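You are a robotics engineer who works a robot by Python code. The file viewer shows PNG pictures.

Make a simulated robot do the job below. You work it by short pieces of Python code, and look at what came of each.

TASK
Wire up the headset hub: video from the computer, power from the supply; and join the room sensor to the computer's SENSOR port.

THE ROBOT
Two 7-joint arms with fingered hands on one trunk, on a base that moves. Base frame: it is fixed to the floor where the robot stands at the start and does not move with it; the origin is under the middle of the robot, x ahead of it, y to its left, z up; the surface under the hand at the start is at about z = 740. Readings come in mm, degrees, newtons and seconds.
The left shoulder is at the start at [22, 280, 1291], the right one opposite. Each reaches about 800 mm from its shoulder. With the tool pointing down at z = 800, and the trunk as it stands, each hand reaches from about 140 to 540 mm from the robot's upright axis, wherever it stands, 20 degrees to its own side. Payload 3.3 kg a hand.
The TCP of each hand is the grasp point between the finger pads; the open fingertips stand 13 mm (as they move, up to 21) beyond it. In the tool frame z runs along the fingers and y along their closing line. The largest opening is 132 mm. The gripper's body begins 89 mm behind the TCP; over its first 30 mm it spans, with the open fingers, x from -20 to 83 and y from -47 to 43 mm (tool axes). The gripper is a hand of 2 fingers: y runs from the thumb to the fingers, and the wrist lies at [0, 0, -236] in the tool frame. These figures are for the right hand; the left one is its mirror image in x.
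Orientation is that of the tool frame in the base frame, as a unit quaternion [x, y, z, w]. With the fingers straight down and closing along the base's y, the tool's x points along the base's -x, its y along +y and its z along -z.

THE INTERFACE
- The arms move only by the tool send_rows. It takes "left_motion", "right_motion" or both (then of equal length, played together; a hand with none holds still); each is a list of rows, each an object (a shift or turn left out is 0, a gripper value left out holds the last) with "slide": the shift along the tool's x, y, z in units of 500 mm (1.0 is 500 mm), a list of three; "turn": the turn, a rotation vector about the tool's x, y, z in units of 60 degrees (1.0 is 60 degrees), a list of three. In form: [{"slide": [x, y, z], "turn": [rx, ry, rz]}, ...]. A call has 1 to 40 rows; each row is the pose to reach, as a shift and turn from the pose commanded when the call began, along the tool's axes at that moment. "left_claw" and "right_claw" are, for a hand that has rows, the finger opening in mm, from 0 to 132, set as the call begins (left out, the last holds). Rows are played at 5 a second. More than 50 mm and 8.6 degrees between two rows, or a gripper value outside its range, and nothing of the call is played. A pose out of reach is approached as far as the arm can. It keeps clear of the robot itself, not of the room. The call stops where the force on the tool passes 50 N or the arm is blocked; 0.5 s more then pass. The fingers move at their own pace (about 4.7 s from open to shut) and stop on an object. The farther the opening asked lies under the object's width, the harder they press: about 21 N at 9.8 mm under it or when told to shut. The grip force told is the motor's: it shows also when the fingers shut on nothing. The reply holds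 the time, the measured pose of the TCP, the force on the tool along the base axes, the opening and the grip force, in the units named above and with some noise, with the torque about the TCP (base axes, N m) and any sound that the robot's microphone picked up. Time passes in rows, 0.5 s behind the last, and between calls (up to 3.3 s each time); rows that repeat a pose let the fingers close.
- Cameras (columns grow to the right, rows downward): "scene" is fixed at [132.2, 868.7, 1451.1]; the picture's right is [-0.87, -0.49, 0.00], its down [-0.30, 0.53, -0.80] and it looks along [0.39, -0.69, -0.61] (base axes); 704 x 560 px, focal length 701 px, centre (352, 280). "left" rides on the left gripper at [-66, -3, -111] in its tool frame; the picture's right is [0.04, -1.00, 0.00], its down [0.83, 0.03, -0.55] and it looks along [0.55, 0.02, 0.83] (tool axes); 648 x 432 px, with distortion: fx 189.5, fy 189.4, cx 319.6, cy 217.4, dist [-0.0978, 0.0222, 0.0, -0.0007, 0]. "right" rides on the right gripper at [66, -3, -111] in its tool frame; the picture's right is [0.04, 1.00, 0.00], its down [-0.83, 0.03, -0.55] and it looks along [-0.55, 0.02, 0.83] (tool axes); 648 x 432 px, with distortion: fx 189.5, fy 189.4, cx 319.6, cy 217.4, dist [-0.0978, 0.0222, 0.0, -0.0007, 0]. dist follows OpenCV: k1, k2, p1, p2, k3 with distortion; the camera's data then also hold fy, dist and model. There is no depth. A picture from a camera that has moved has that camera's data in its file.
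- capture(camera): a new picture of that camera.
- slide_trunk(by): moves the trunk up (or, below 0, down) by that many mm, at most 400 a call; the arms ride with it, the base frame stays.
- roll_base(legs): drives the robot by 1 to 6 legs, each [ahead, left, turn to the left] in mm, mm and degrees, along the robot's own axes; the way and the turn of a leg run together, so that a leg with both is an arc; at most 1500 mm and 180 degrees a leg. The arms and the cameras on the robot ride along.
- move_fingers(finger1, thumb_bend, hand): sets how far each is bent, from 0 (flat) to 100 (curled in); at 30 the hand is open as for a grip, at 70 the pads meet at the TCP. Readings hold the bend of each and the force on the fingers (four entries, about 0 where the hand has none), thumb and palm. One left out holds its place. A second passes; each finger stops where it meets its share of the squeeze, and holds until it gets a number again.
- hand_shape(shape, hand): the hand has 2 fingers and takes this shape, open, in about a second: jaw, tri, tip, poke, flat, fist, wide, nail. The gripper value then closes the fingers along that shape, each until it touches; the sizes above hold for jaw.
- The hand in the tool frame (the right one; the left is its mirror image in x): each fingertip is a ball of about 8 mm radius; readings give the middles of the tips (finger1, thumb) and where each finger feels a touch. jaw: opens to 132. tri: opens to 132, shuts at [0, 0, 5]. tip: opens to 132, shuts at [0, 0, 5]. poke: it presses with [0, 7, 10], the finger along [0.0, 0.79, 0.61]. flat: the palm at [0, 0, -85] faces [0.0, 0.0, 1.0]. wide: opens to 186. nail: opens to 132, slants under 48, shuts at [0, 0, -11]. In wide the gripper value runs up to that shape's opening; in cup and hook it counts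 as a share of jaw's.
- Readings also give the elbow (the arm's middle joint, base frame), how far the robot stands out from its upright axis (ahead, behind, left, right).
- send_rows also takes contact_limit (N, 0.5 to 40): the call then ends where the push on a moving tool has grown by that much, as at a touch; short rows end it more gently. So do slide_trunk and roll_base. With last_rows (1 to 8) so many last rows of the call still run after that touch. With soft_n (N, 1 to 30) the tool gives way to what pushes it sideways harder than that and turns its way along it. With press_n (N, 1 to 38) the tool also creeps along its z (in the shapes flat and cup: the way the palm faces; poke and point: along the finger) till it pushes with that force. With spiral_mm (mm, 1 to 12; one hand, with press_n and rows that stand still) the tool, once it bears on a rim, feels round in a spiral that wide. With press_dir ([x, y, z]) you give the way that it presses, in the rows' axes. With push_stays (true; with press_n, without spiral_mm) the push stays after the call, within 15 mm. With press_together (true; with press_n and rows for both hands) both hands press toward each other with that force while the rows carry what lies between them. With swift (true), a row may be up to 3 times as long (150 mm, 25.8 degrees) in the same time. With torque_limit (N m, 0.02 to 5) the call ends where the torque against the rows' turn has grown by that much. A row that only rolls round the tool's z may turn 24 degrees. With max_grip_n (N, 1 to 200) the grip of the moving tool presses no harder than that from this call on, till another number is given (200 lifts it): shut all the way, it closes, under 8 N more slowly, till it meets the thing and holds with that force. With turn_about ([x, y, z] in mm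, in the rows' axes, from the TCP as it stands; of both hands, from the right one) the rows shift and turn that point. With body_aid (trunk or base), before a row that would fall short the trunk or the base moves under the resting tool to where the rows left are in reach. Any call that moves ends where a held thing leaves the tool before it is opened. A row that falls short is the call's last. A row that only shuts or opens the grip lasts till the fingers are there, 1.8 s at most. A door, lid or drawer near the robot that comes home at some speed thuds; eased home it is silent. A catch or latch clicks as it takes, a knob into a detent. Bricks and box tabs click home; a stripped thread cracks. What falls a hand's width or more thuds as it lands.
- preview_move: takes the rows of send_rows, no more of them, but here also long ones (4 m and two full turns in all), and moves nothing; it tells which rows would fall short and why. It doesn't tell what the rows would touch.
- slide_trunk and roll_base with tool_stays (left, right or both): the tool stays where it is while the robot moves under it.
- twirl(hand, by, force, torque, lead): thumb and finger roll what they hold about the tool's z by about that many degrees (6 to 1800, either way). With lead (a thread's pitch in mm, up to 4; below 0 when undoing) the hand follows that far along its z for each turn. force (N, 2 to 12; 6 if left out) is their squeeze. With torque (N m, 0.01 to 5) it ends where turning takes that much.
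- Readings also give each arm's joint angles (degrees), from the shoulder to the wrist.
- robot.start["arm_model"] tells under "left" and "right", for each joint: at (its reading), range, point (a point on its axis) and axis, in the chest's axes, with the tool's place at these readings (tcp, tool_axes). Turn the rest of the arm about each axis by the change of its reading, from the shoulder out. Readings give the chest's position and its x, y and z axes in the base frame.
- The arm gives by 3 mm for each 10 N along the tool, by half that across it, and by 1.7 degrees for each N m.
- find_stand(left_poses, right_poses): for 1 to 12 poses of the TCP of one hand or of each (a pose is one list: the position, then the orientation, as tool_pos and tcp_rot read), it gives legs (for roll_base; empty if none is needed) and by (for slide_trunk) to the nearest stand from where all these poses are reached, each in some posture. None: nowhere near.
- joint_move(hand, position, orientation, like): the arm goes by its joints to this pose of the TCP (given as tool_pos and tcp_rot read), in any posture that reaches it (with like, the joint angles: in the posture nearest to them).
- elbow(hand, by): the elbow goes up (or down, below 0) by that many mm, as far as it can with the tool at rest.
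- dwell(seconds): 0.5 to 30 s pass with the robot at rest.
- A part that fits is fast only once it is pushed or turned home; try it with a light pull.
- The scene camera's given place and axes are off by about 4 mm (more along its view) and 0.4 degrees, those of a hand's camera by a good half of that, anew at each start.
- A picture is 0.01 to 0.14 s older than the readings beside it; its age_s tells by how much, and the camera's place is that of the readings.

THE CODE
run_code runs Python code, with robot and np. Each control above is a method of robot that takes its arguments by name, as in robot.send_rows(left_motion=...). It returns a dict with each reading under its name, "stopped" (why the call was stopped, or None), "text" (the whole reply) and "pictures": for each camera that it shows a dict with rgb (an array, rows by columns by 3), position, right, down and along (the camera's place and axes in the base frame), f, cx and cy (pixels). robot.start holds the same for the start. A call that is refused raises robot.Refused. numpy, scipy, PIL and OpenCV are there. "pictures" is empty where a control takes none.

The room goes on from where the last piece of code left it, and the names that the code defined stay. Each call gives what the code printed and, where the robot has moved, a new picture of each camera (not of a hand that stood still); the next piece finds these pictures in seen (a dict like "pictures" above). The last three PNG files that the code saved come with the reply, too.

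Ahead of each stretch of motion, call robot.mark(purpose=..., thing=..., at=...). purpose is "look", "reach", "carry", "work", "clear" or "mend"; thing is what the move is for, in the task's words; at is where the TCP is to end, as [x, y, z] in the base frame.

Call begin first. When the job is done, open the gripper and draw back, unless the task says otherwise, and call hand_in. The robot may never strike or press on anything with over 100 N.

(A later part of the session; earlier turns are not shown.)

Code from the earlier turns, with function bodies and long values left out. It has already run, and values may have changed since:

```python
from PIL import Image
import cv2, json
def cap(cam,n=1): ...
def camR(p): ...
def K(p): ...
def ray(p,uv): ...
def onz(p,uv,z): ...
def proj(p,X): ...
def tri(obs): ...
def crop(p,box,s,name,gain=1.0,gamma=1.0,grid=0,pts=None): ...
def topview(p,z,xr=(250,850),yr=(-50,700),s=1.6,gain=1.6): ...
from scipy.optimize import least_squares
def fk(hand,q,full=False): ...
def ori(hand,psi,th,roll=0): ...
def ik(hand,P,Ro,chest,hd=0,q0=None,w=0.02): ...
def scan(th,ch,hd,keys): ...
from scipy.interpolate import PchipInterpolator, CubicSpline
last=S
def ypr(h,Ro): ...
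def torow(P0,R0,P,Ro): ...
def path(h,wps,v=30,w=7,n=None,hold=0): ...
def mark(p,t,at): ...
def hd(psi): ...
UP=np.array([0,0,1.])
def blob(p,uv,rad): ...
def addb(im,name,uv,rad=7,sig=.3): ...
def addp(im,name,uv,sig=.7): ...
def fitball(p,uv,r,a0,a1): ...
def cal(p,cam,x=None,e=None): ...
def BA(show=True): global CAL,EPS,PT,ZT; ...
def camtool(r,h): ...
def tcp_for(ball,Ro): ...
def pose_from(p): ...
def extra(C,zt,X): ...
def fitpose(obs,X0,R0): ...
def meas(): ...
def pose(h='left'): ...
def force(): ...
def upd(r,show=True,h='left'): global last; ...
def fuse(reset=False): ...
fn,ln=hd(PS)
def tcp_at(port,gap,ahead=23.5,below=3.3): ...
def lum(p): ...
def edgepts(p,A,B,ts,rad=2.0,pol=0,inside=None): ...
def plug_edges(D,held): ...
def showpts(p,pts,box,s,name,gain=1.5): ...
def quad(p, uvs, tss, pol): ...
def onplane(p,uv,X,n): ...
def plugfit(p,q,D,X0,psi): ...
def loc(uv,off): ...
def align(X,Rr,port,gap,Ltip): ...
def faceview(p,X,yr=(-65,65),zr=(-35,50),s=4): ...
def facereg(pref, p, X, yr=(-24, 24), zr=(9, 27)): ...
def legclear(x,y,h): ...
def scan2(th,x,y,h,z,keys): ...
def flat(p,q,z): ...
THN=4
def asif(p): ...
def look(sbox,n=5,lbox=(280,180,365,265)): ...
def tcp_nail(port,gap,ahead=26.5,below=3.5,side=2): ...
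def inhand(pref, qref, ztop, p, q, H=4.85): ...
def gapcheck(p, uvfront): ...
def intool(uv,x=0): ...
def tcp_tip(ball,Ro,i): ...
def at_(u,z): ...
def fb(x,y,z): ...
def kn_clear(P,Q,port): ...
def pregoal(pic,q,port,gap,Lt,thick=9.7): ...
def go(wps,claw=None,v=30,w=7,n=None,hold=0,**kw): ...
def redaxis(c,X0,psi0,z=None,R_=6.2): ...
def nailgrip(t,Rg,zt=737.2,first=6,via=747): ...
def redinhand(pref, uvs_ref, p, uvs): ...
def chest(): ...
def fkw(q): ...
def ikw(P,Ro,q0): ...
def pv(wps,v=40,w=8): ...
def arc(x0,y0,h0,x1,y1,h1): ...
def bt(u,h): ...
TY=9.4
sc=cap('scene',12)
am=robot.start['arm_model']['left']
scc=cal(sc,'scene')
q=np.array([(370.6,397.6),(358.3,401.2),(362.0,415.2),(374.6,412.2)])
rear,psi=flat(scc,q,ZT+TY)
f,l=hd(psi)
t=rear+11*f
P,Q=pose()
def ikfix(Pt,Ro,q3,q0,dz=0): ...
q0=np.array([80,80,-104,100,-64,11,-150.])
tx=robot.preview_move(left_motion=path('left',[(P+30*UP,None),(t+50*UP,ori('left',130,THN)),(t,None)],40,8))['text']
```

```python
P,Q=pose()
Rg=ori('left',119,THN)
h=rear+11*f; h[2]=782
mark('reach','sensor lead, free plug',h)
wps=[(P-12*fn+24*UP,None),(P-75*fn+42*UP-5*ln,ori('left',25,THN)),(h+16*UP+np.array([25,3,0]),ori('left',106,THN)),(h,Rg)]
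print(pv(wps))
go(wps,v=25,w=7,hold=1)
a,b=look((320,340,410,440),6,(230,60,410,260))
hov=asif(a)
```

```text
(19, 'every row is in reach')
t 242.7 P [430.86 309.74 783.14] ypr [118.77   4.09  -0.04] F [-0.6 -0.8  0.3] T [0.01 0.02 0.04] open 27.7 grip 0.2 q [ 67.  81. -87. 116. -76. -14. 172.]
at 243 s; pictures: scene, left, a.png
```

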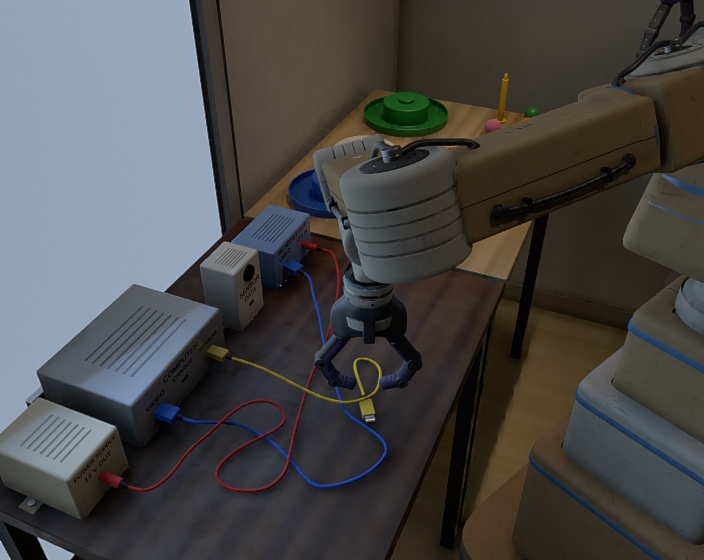

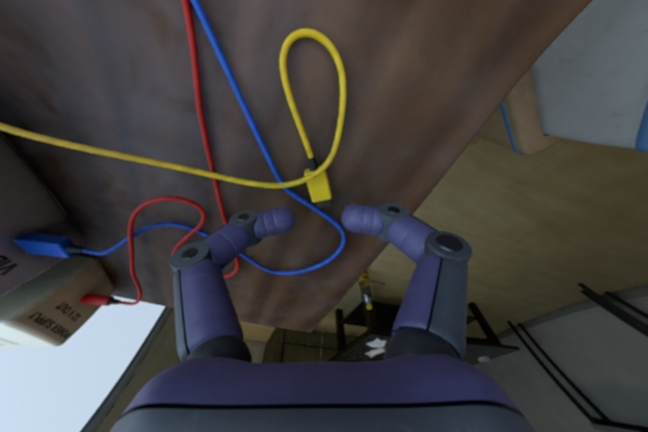

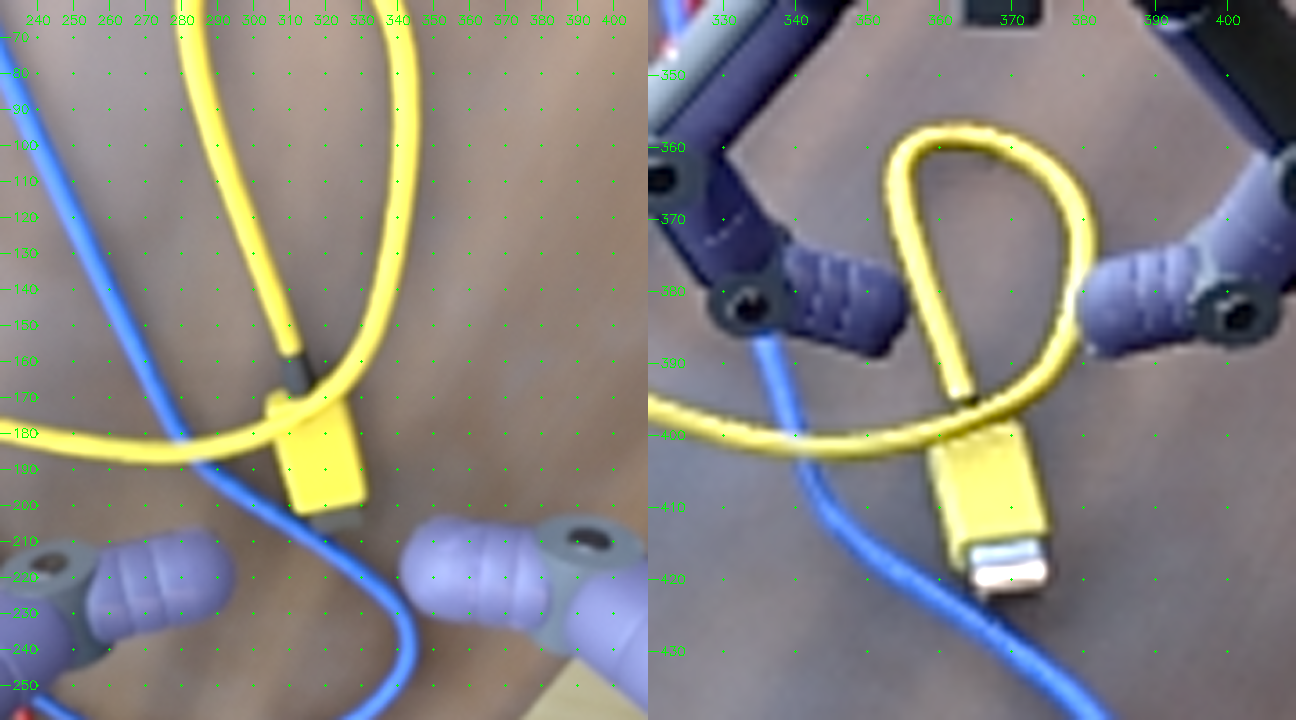

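```python
bb=cal(b,'scene')
A1=topview(hov,ZT+3,(380,540),(200,370),4.5,1.8); B1=topview(scc,ZT+3,(380,540),(200,370),4.5,1.8)
Image.fromarray(np.hstack([A1,B1])).save('a.png')
from scipy import ndimage as ndi
from scipy.interpolate import BSpline
def ymask(p,s=4):
    im=cv2.resize(p['rgbf'],None,fx=s,fy=s,interpolation=cv2.INTER_CUBIC)
    return np.clip((im[...,0]+im[...,1])/2-im[...,2]*1.15,0,None)
Ya=ndi.gaussian_filter(ymask(hov),6); Yb=ndi.gaussian_filter(ymask(scc),4)
def samp(Y,uv): return ndi.map_coordinates(Y,[(uv[:,1]+.5)*4-.5,(uv[:,0]+.5)*4-.5],order=1)
# centre lines by hand, refined across
def refine(Y,pts,n=120):
    pts=np.array(pts,float); s=np.r_[0,np.cumsum(np.linalg.norm(np.diff(pts,axis=0),axis=1))]; cs=CubicSpline(s,pts); u=np.linspace(0,s[-1],n)
    c=cs(u); d=cs(u,1); d/=np.linalg.norm(d,axis=1)[:,None]; nn=np.c_[-d[:,1],d[:,0]]; rr=np.arange(-3,3.01,.1)
    o=np.array([rr[np.argmax(samp(Y,c[i]+rr[:,None]*nn[i]))] for i in range(n)]); o[np.abs(o)>2.8]=0
    return c+ndi.median_filter(o,5)[:,None]*nn
ca=refine(Ya,[(310,157),(299,125),(287,90),(284,60),(292,38),(308,33),(328,45),(341,72),(342,110),(336,145),(328,165),(312,177),(285,185),(250,183),(200,173),(100,151)],300)
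cb=refine(Yb,[(363,394),(359,382),(355.5,370),(354.5,363),(357,359),(362,358),(371,360),(378,366),(380,375),(378,386),(371,394),(360,398.8),(343,401.7),(325,398.5),(310,392),(280,378)],300)
X=[]
for u in ca[::8]:
    zs=np.arange(ZT,ZT+30,.1); Ps=np.array([onz(hov,u,z) for z in zs]); pr=proj(scc,Ps)
    dd=np.linalg.norm(pr[:,None]-cb[None],axis=2); k=np.unravel_index(dd.argmin(),dd.shape); X.append(Ps[k[0]]); print(Ps[k[0]].round(1)-[0,0,ZT],k[1],dd.min().round(2))
qh,_=quad(hov,[(303.5,169),(324.5,167),(331.5,198.5),(311.5,203)],[[.05,.1,.15],np.linspace(.3,.9,6),np.linspace(.15,.85,6),np.linspace(.1,.5,6)],-1) if False else (np.array([(303.3,169),(324.8,166.5),(331.6,198.7),(311.3,203)]),0)
rear,psi=flat(hov,qh,ZT+TY)
```

```text
[446.3  292.2    7.74] 1 0.12
[453.3  284.5    8.74] 11 0.12
[460.   277.8    8.54] 19 0.11
[466.2  271.1    9.84] 28 0.03
[471.9  265.    11.14] 36 0.04
[475.2  257.6   27.04] 57 0.09
[480.6  253.2   14.94] 51 0.09
[485.1  247.4    8.04] 51 0.81
[487.1  240.     4.04] 54 0.07
[484.7  232.9    4.24] 62 0.09
[478.2  227.8    3.54] 71 0.12
[470.4  226.5    2.94] 80 0.03
[462.8  228.2    3.14] 88 0.26
[456.6  232.2    5.34] 93 0.15
[451.4  237.3    7.24] 98 0.07
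[447.8  243.6   13.34] 99 0.05
[442.5  250.8    1.34] 116 0.04
[439.3  258.6    3.84] 121 0.02
[436.6  266.9    5.74] 127 0.03
[434.3  275.9    7.34] 134 0.16
[433.5  285.5    9.54] 141 0.14
[435.   294.6   11.04] 149 0.03
[439.1  304.7   11.64] 160 0.03
[446.9  312.3   12.44] 172 0.26
[455.5  319.3   12.24] 185 0.3
[465.1  324.8   12.34] 199 0.21
[475.4  327.6   13.54] 211 0.26
[485.7  329.9   14.44] 224 0.09
[495.7  331.3   15.74] 236 0.15
[505.3  332.3   17.24] 247 0.11
[514.6  332.8   18.94] 258 0.06
[523.6  333.5   20.54] 269 0.24
[532.2  334.    22.44] 279 0.14
[540.6  334.8   24.14] 289 0.21
[548.6  335.3   25.94] 298 0.06
[554.9  334.6   29.44] 299 4.73
[563.2  336.1   29.94] 299 10.26
[571.6  338.    29.94] 299 16.1
rear [440.51 297.97 750.96] psi 127.4 L 30.2 W 16.3 17.6
at 243 s; pictures: a.png
```

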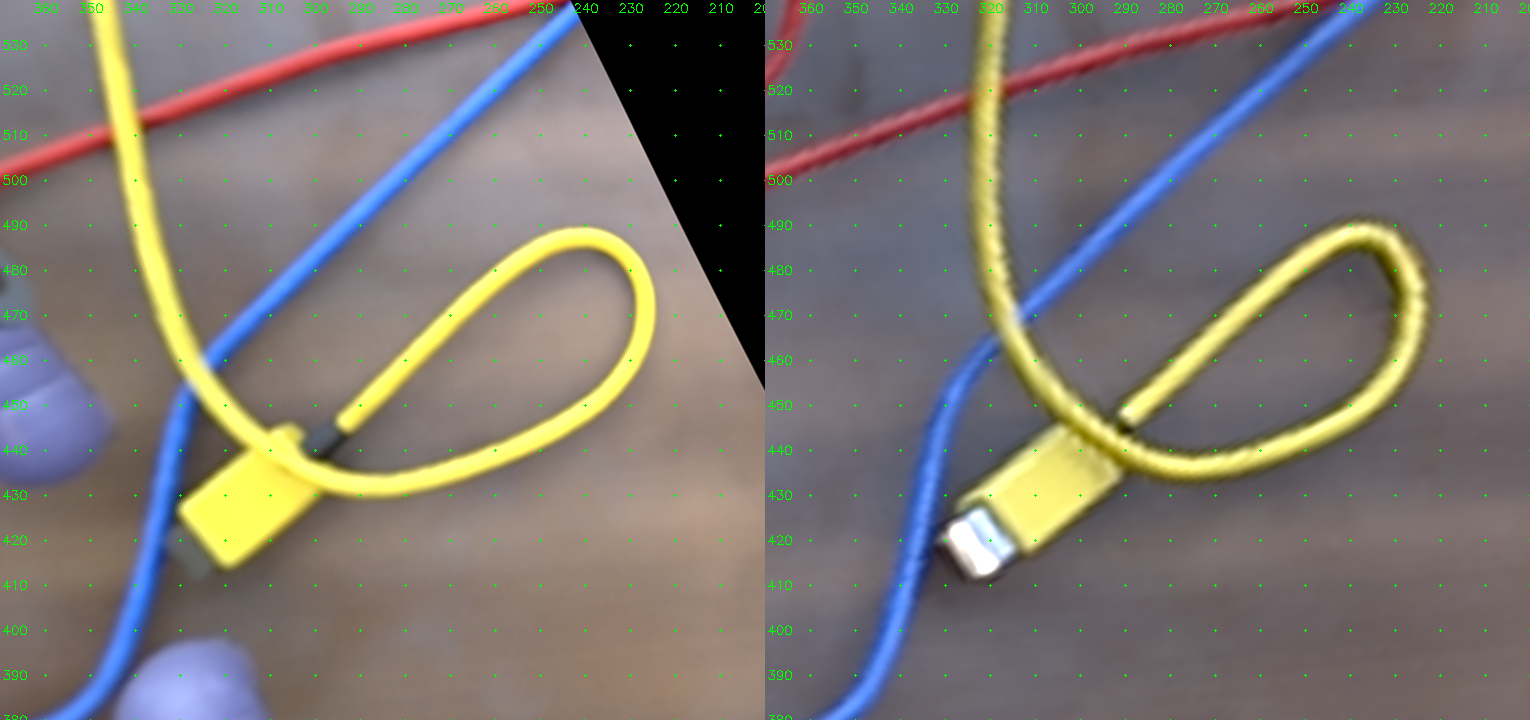

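```python
from scipy.optimize import minimize
pts=np.array([(624.5,341.5),(590,338),(548.6,335.3),(505.3,332.3),(475.4,327.6),(455.5,319.3),(439.1,304.7),(433.5,285.5),(436.6,266.9),(443,249),(451.4,237.3),(462.8,228.5),(474,226.8),(484.7,232.9),(487.1,242),(480.6,254),(471.9,265),(460,277.8)])
s=np.r_[0,np.cumsum(np.linalg.norm(np.diff(pts,axis=0),axis=1))]; cs=CubicSpline(s,pts); NS=36
X0=cs(np.linspace(0,s[-1],NS+1)); L=np.linalg.norm(np.diff(X0,axis=0),axis=1); th0=np.unwrap(np.arctan2(*np.diff(X0,axis=0).T[::-1])); print(L.sum())
def sim(wp,EI=146,ky=.015,fr=1.6e-4,steps=24):
    th=th0.copy(); a0=th0[0]; a1=np.radians(360+133)-2*np.pi*round((np.radians(360+133)-th0[-1])/2/np.pi)
    kp=np.diff(np.r_[a0,th,a1]); Xp=X0.copy(); out=[]
    W=np.array([(460,277.8,133)]+wp,float); d=np.r_[0,np.cumsum(np.linalg.norm(np.diff(W,axis=0),axis=1))]; fp=PchipInterpolator(d,W)
    w=fr*10*np.ones(NS); w[:12]=0
    for u in np.linspace(0,d[-1],steps+1)[1:]:
        g=fp(u); ae=a1+np.radians(g[2]-133); dy=ky*10
        def E(t):
            X=X0[0]+np.cumsum(L[:,None]*np.c_[np.cos(t),np.sin(t)],0); k=np.diff(np.r_[a0,t,ae])-kp; kc=np.clip(k,-dy,dy)
            dx=X-Xp[1:]; r=np.sqrt((dx**2).sum(1)+.05); e=X[-1]-g[:2]
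            val=EI/10*(kc*k-kc*kc/2).sum()+w@r+.05*e@e
            gX=w[:,None]*dx/r[:,None]; gX[-1]+=.1*e; G=np.cumsum(gX[::-1],0)[::-1]
            return val,EI/10*(kc[:-1]-kc[1:])+L*(-np.sin(t)*G[:,0]+np.cos(t)*G[:,1])
        th=minimize(E,th,jac=True,method='BFGS',options={'maxiter':400}).x
        k=np.diff(np.r_[a0,th,ae])-kp; kp+=k-np.clip(k,-dy,dy)
        Xp=np.vstack([X0[0],X0[0]+np.cumsum(L[:,None]*np.c_[np.cos(th),np.sin(th)],0)]); out.append((Xp.copy(),g))
    return out
def draw(out):
    im=np.full((400,400,3),255,np.uint8); T=lambda X:np.c_[(400-np.array(X)[:,1])*1.3,(640-np.array(X)[:,0])*1.3].astype(np.int32)
    cv2.polylines(im,[T([(375,370),(385,352),(420,339),(452,330),(467,316),(542,235),(600,165)])],False,(0,0,255),2); cv2.polylines(im,[T([(487,400),(517,323),(565,170),(575,120)])],False,(255,0,0),2)
    for i,(X,g) in enumerate([(X0,np.array([460,277.8,133]))]+out[5::6]):
        c=[(0,0,0),(160,160,160),(0,170,170),(200,0,200),(0,160,0)][i]; f_,l_=hd(g[2]-2)
        cv2.polylines(im,[T(np.vstack([X,g[:2]+29*f_[:2]]))],False,c,1,cv2.LINE_AA); cv2.polylines(im,[T([g[:2]+31*f_[:2],g[:2]+62*f_[:2]])],False,c,7)
    return im
paths=[[(450,245,110),(428,169,-5)],[(468,250,112),(465,200,40),(455,185,-5)],[(455,245,108),(450,205,-5)]]
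Image.fromarray(np.vstack([np.hstack([draw(sim(p,ky=k)) for p in paths]) for k in (.005,.02,.06)])).save('a.png')
```

```text
358.9741454509492
at 243 s; pictures: a.png
```

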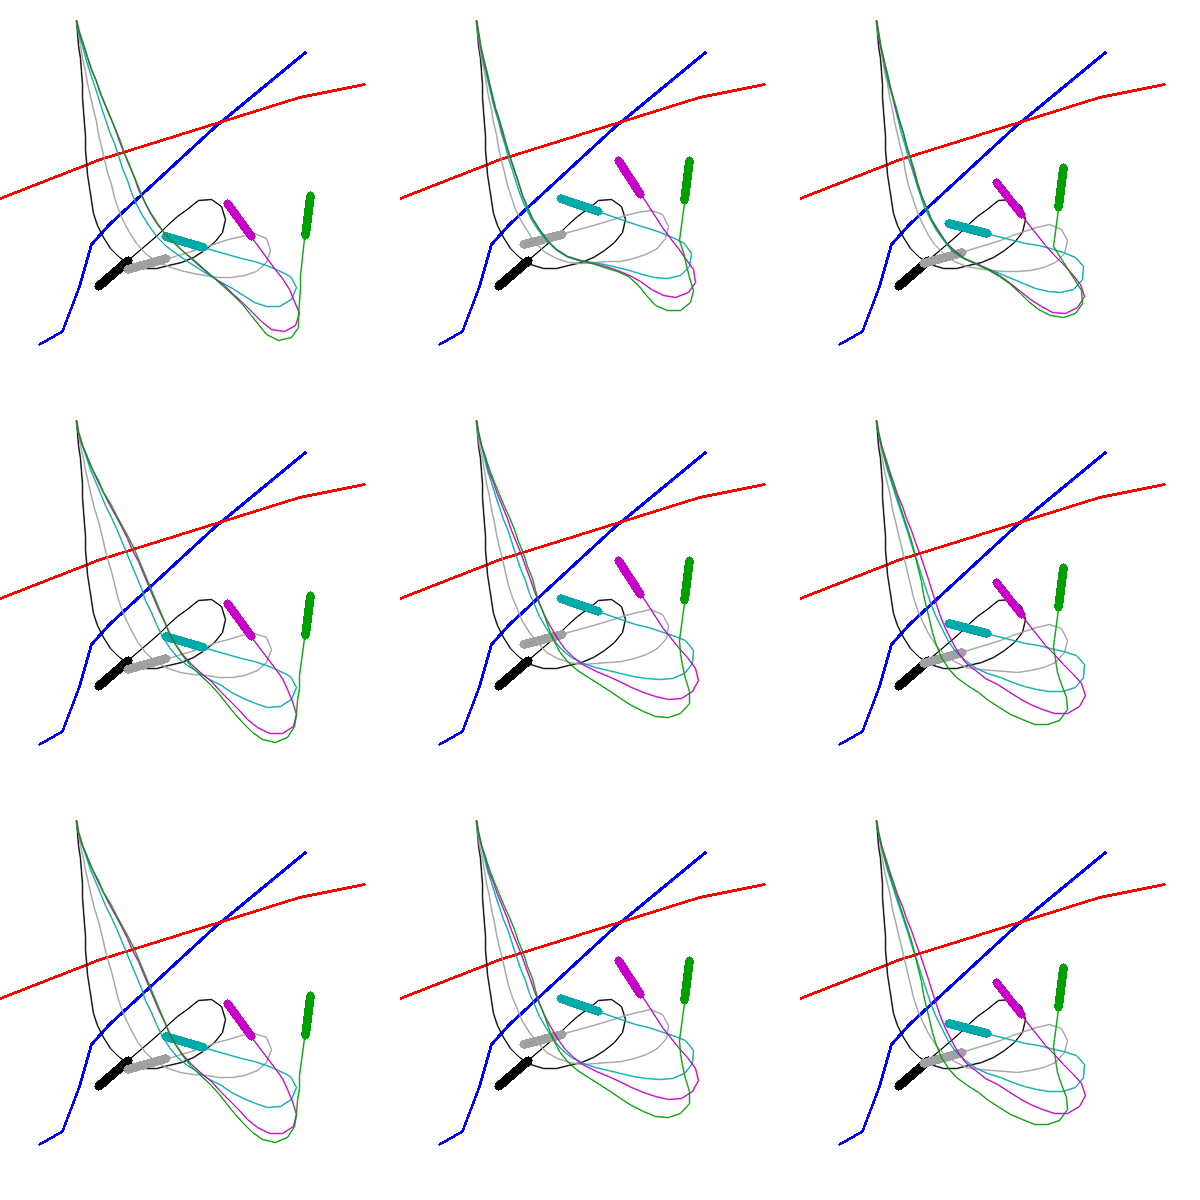

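```python
cord=np.array([onz(hov,u,ZT+4.3) for u in ca[:50:4]]); print(cord)
strand=np.array([onz(hov,u,ZT+4.5) for u in ca[112:152:4]]); print(strand)
P,Q=pose()
G=np.array([460,277.8,753.3])
for h_ in [112,115,118,121]:
  for th in [4,-8,15]:
    print(h_,th,pv([(G+25*UP,ori('left',h_,th)),(G,None)],20,7))
Rc_=ori('left',113,4)
print(pv([(G+25*UP,Rc_),(G,None),([455,245,753.3],ori('left',104,4)),([450,205,753.3],ori('left',0,4))],20,7))
```

```text
[[445.93 293.35 745.86]
 [449.46 289.41 745.86]
 [453.03 285.73 745.86]
 [456.49 282.16 745.86]
 [459.91 278.77 745.86]
 [463.2  275.45 745.86]
 [466.35 272.19 745.86]
 [469.4  269.05 745.86]
 [472.32 265.99 745.86]
 [475.09 262.99 745.86]
 [477.58 259.93 745.86]
 [479.92 256.91 745.86]
 [482.09 253.87 745.86]]
[[451.13 237.17 746.06]
 [448.94 240.27 746.06]
 [446.82 243.52 746.06]
 [444.76 246.96 746.06]
 [442.95 250.67 746.06]
 [441.12 254.51 746.06]
 [439.44 258.52 746.06]
 [437.96 262.74 746.06]
 [436.35 267.08 746.06]
 [435.01 271.69 746.06]]
112 4 (5, 'every row is in reach')
112 -8 (5, 'every row is in reach')
112 15 (5, 'left hand would fall short: row 2, 3, 4, 5 (row 2: joint 5, 7 at its end (1 is at the shoulder); short by 18.0 mm and 4.0 degrees; another posture of the arm reaches the last pose; with body_aid the robot looks for a place from wh')
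115 4 (5, 'every row is in reach')
115 -8 (5, 'every row is in reach')
115 15 (5, 'left hand would fall short: row 2, 3, 4, 5 (row 2: joint 5, 7 at its end (1 is at the shoulder); short by 19.0 mm and 4.0 degrees; another posture of the arm reaches the last pose; with body_aid the robot looks for a place from wh')
118 4 (5, 'every row is in reach')
118 -8 (5, 'every row is in reach')
118 15 (5, 'left hand would fall short: row 2, 3, 4, 5 (row 2: joint 5, 7 at its end (1 is at the shoulder); short by 22.0 mm and 4.0 degrees; another posture of the arm reaches the last pose; with body_aid the robot looks for a place from wh')
121 4 (5, 'left hand would fall short: row 2, 3 (row 2: joint 5, 7 at its end (1 is at the shoulder); short by 8.0 mm and 0.0 degrees; another posture of the arm reaches the last pose; with body_aid the robot looks for a place from which the')
121 -8 (5, 'every row is in reach')
121 15 (5, 'left hand would fall short: row 2, 3, 4, 5 (row 2: joint 5, 7 at its end (1 is at the shoulder); short by 22.0 mm and 4.0 degrees; another posture of the arm reaches the last pose; with body_aid the robot looks for a place from wh')
(24, 'every row is in reach')
at 243 s; pictures: scene
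```

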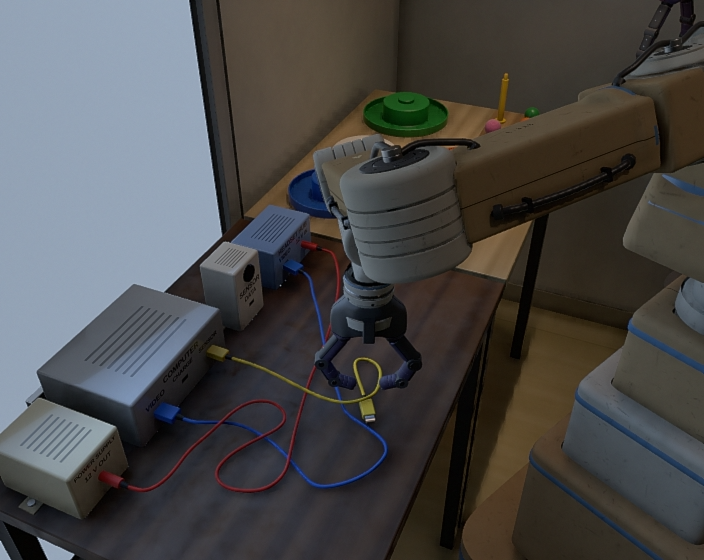

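```python
G=np.array([462,276.6,753.3]); Rc_=ori('left',116,0)
mark('reach','sensor lead, cord behind the free plug',G)
upd(robot.hand_shape(shape='jaw',hand='left'))
go([(G+22*UP,Rc_)],claw=13,n=14,hold=7)
print(last['left_fingertips'],last['left_opening'])
a,b=look((320,330,410,420),5,(260,150,380,270)); hv2=asif(a)
P,Q=pose(); print([P+Q.apply(v) for v in last['left_fingertips']])
```

```text
t 243.6 P [430.92 309.7  783.24] ypr [118.76   4.09  -0.04] F [0.1 0.3 0.6] T [-0.03 -0.02 -0.01] open 129.7 grip 0.1 q [ 67.  81. -87. 116. -76. -14. 172.]
t 247.9 P [461.57 277.25 773.93] ypr [116.24   0.09  -0.2 ] F [-0.06 -0.09 -0.08] T [-0.01  0.01  0.03] open 12.0 grip 0.1 q [ 70.  76. -90. 111. -72. -13. 169.]
[[0.2, 13.8, 4.9], [-0.3, -15.0, 6.4]] 12.0
[array([474.14, 283.12, 769.89]), array([448.5 , 270.  , 768.34])]
at 248 s; pictures: scene, left, a.png
```

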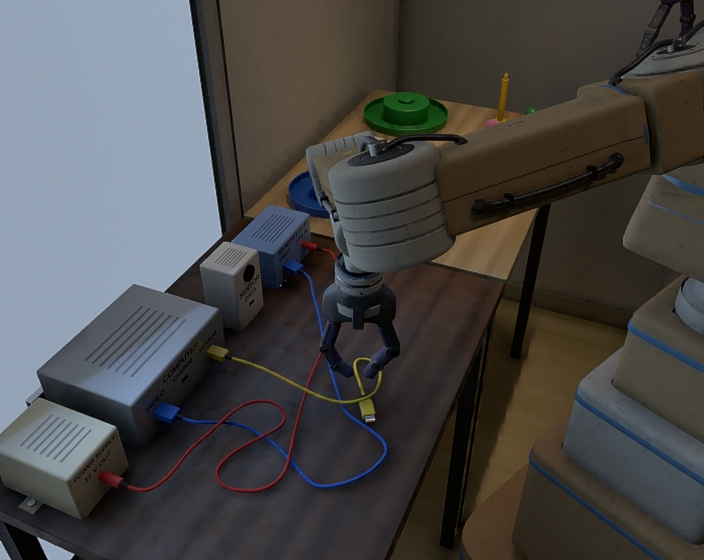

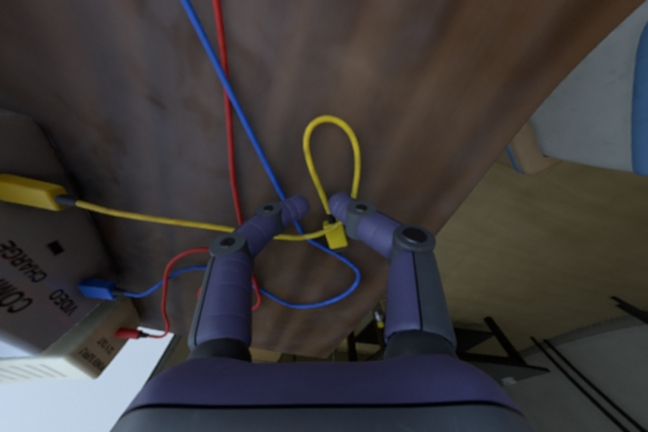

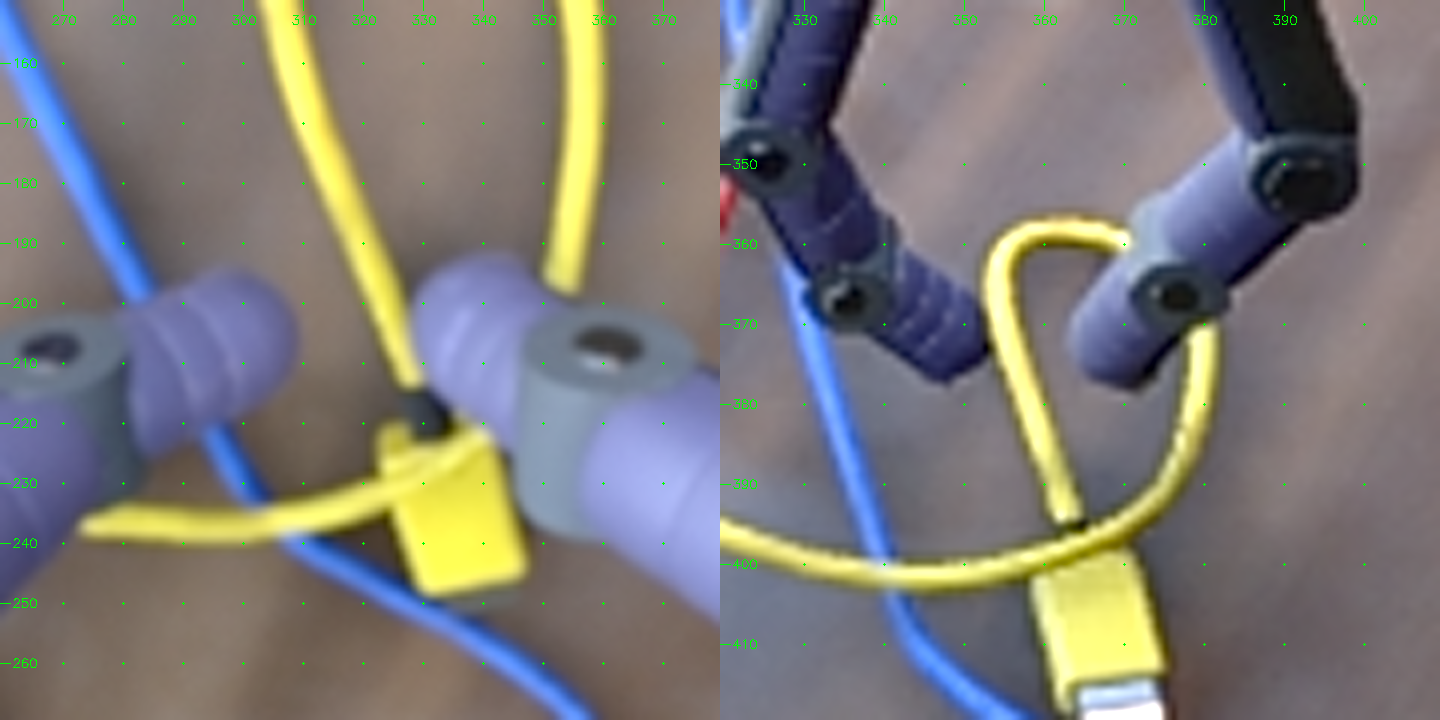

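```python
print(onz(hv2,(318.3,188),ZT+4.3),onz(hv2,(354,188),ZT+4.5))
G[2]=754.8
go([(G,Rc_)],v=4)
P,Q=pose()
go([(P,None)],n=2,hold=6,claw=0,press_n=1.5,max_grip_n=7)
print(last['left_fingertips'],last.get('left_touch'),last['left_finger forces'])
a,b=look((320,340,410,430),5,(260,150,380,270))
```

```text
[462.29 275.68 745.86] [436.5  264.17 746.06]
t 249.5 P [462.46 277.01 754.85] ypr [115.84   0.07  -0.19] F [-0.2 -0.3  1.5] T [ 0.   -0.01  0.06] open 12.0 grip 0.1 q [ 67.  75. -92. 108. -68. -14. 166.]
t 252.1 P [461.41 275.69 756.46] ypr [115.86   0.04  -0.13] F [-0.53  0.09  1.46] T [ 0.   -0.02  0.  ] open 0.0 grip 7.0 q [ 68.  75. -91. 109. -68. -14. 167.]
[[0.1, 9.0, 7.0], [0.2, -6.7, 5.8]] [None, [-0.9, -9.0, 17.4]] [0.0, 0.1, 0.0, 0.0, 1.0, 0.1]
at 252 s; pictures: scene, left, a.png
```

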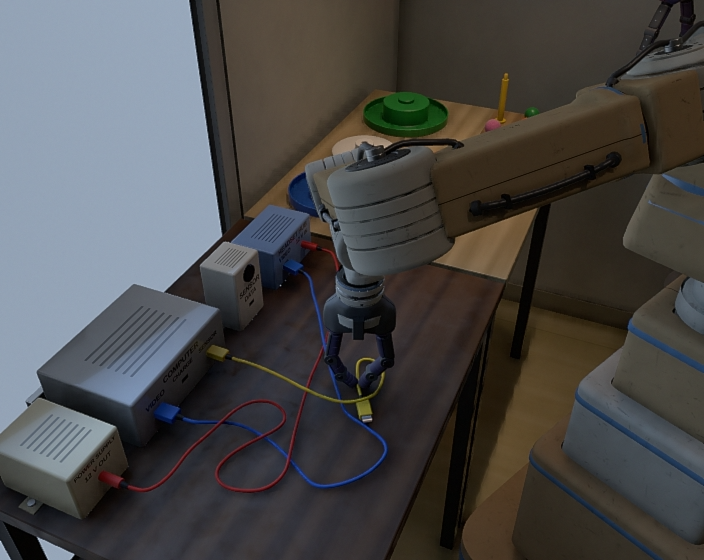

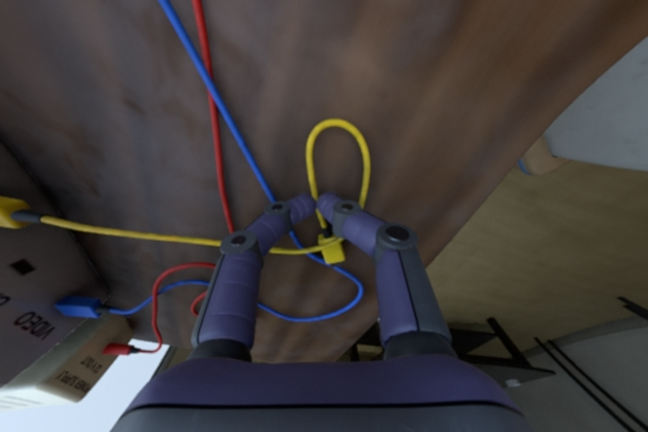

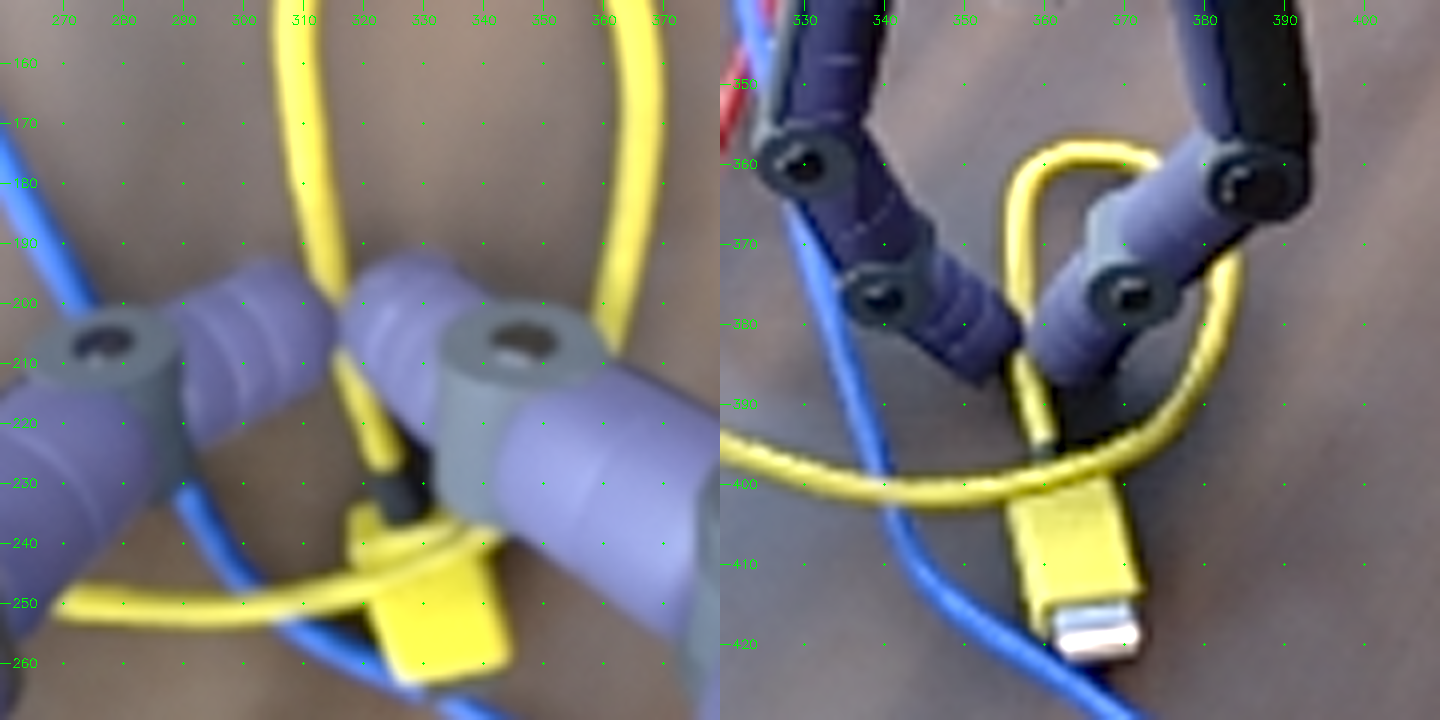

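```python
P,Q=pose(); z=P[2]
mark('work','sensor lead: draw the free plug out from under its loop',[450,205,z])
go([([456,252,z],ori('left',76,0)),([453,230,z],ori('left',32,0))],v=6,w=6,press_n=1.5)
print(last['left_fingertips'],last.get('left_touch'),last['left_finger forces'])
a,b=look((320,320,420,420),5,(240,130,400,290))
```

```text
t 256.2 P [453.13 230.24 756.8 ] ypr [32.02 -0.1  -0.  ] F [1.1 0.7 1.8] T [ 0.03  0.04 -0.03] open 0.0 grip 6.5 q [ 69.  68. -92. 112. -71. -16.  93.]
[[0.1, 9.0, 7.0], [0.2, -6.7, 5.8]] [None, [0.3, -9.2, 15.9]] [0.1, 0.1, 0.2, 0.1, 1.7, 0.1]
at 256 s; pictures: scene, left, a.png
```

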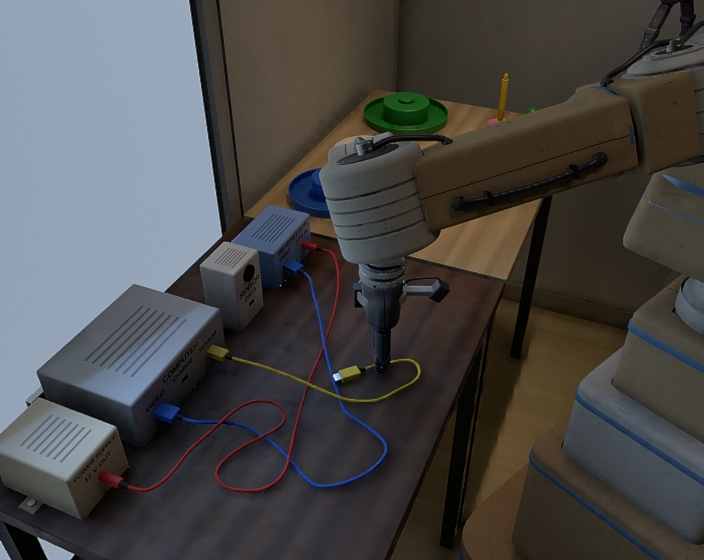

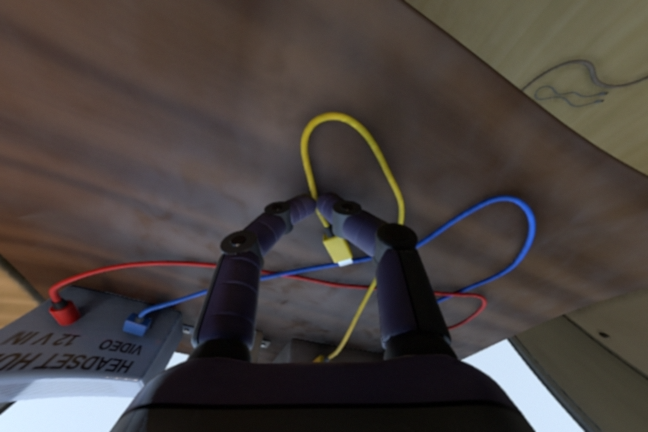

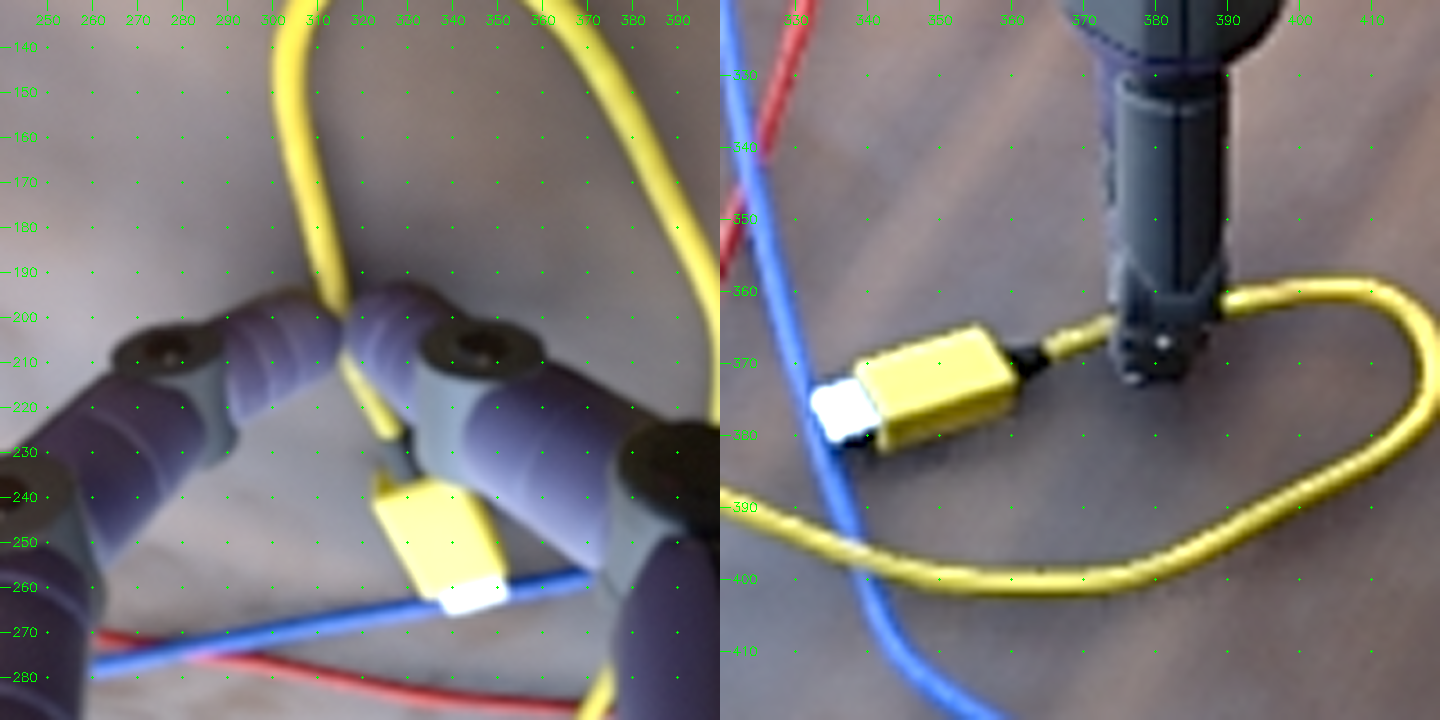

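```python
P,Q=pose(); z=P[2]
go([([452,208,z],ori('left',-10,0))],v=6,w=6,press_n=1.5)
a,b=look((320,310,430,410),6,(240,130,400,290))
Image.fromarray(topview(cal(b,'scene'),ZT+3,(370,600),(130,360),4,1.8)).save('b.png')
```

```text
t 258.5 P [450.85 207.72 756.37] ypr [-9.79 -0.33 -0.05] F [0.  1.  1.5] T [0.04 0.   0.02] open 0.0 grip 6.6 q [ 70.  64. -92. 113. -73. -17.  56.]
at 259 s; pictures: scene, left, a.png, b.png
```

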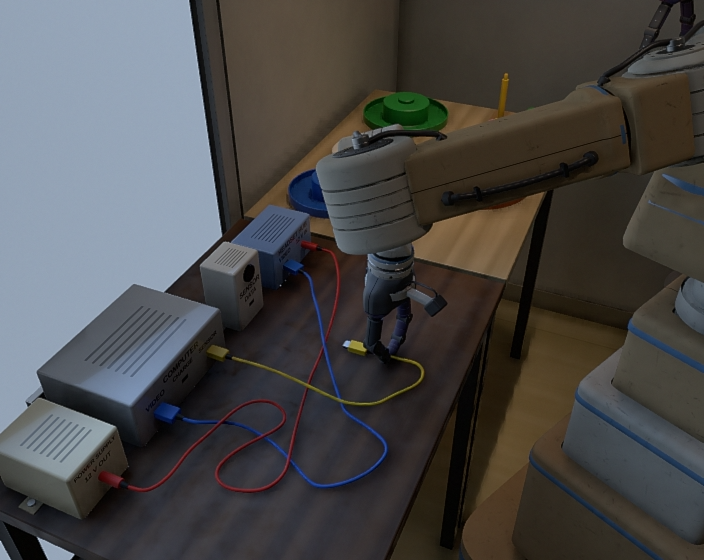

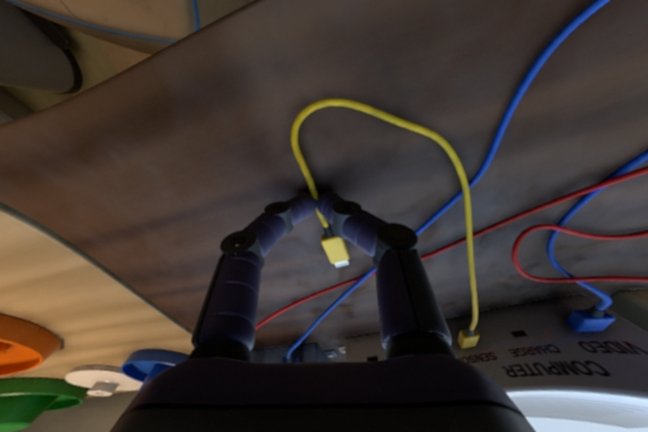

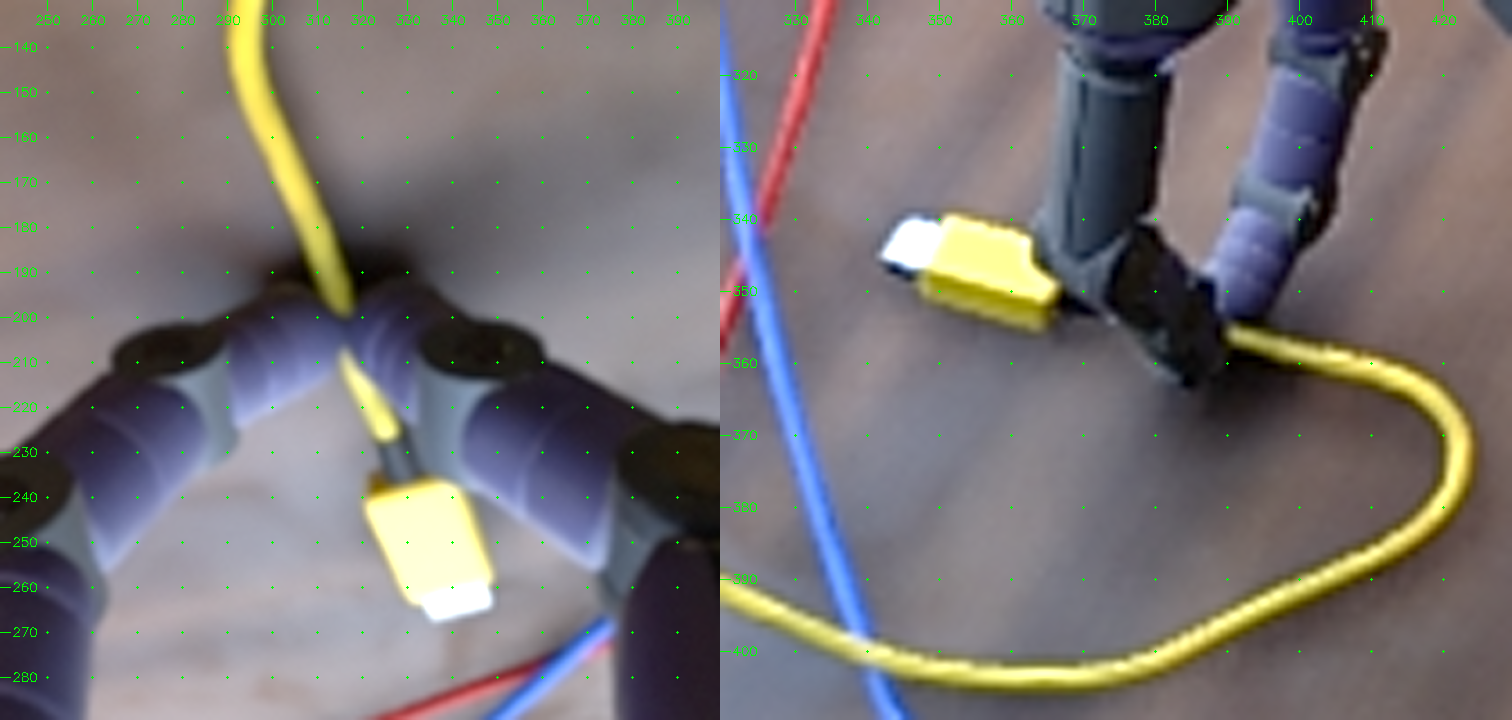

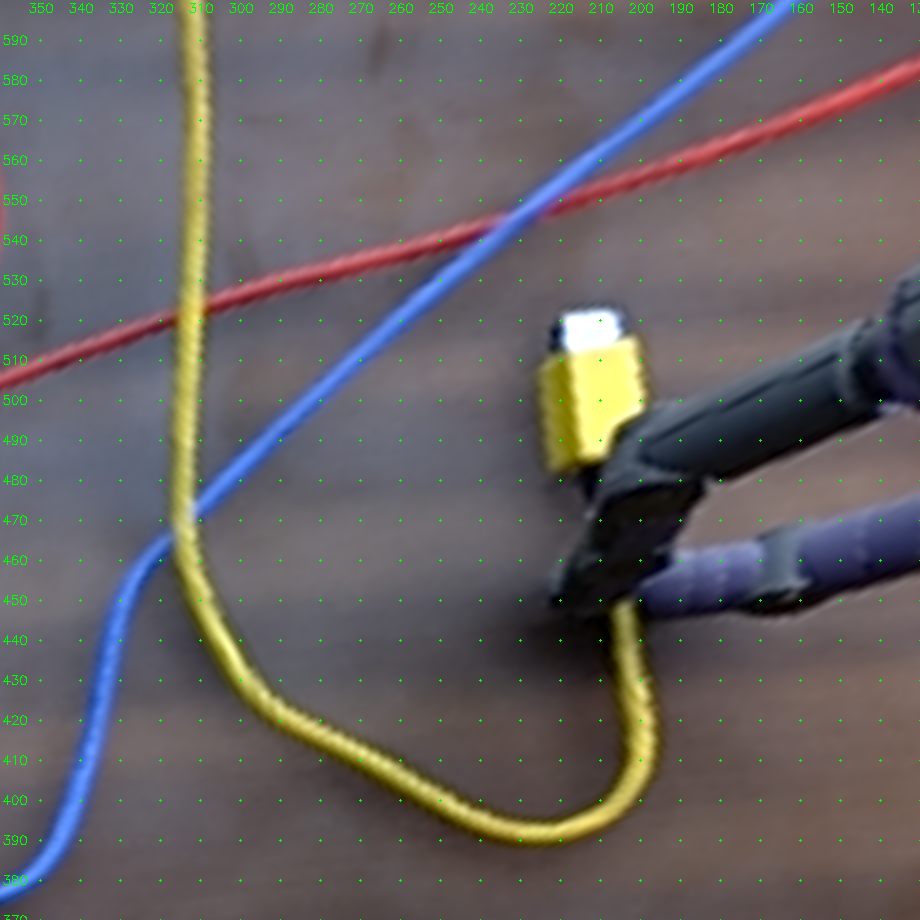

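```python
P,Q=pose()
f,l=hd(6); h=np.array([481.5,213,775])+10*f
mark('clear','sensor lead, cord',h)
Rg=ori('left',6,THN)
go([(P+1.0*UP,None)],claw=18,n=2,hold=2)
go([(P+15*UP+3*f,None),(h,Rg)],v=12,w=6)
upd(robot.hand_shape(shape='nail',hand='left'))
a,b=look((320,310,410,400),5,(280,140,365,225))
```

```text
t 260.1 P [450.57 208.48 756.94] ypr [-9.74 -0.32 -0.07] F [ 0.55  0.2  -0.41] T [ 0.01 -0.04  0.  ] open 18.6 grip 0.1 q [ 70.  64. -92. 113. -73. -17.  56.]
t 261.8 P [493.25 214.14 774.34] ypr [ 5.97  4.02 -0.24] F [-0.6  0.4  0.1] T [ 0.01 -0.01 -0.01] open 18.6 grip 0.1 q [ 72.  65. -89. 109. -74. -17.  68.]
t 262.7 P [493.07 214.3  774.33] ypr [ 5.95  4.05 -0.23] F [0.8 0.7 0.2] T [ 0.02 -0.02  0.  ] open 124.6 grip 0.1 q [ 72.  65. -89. 109. -74. -17.  68.]
at 263 s; pictures: scene, left, a.png
```

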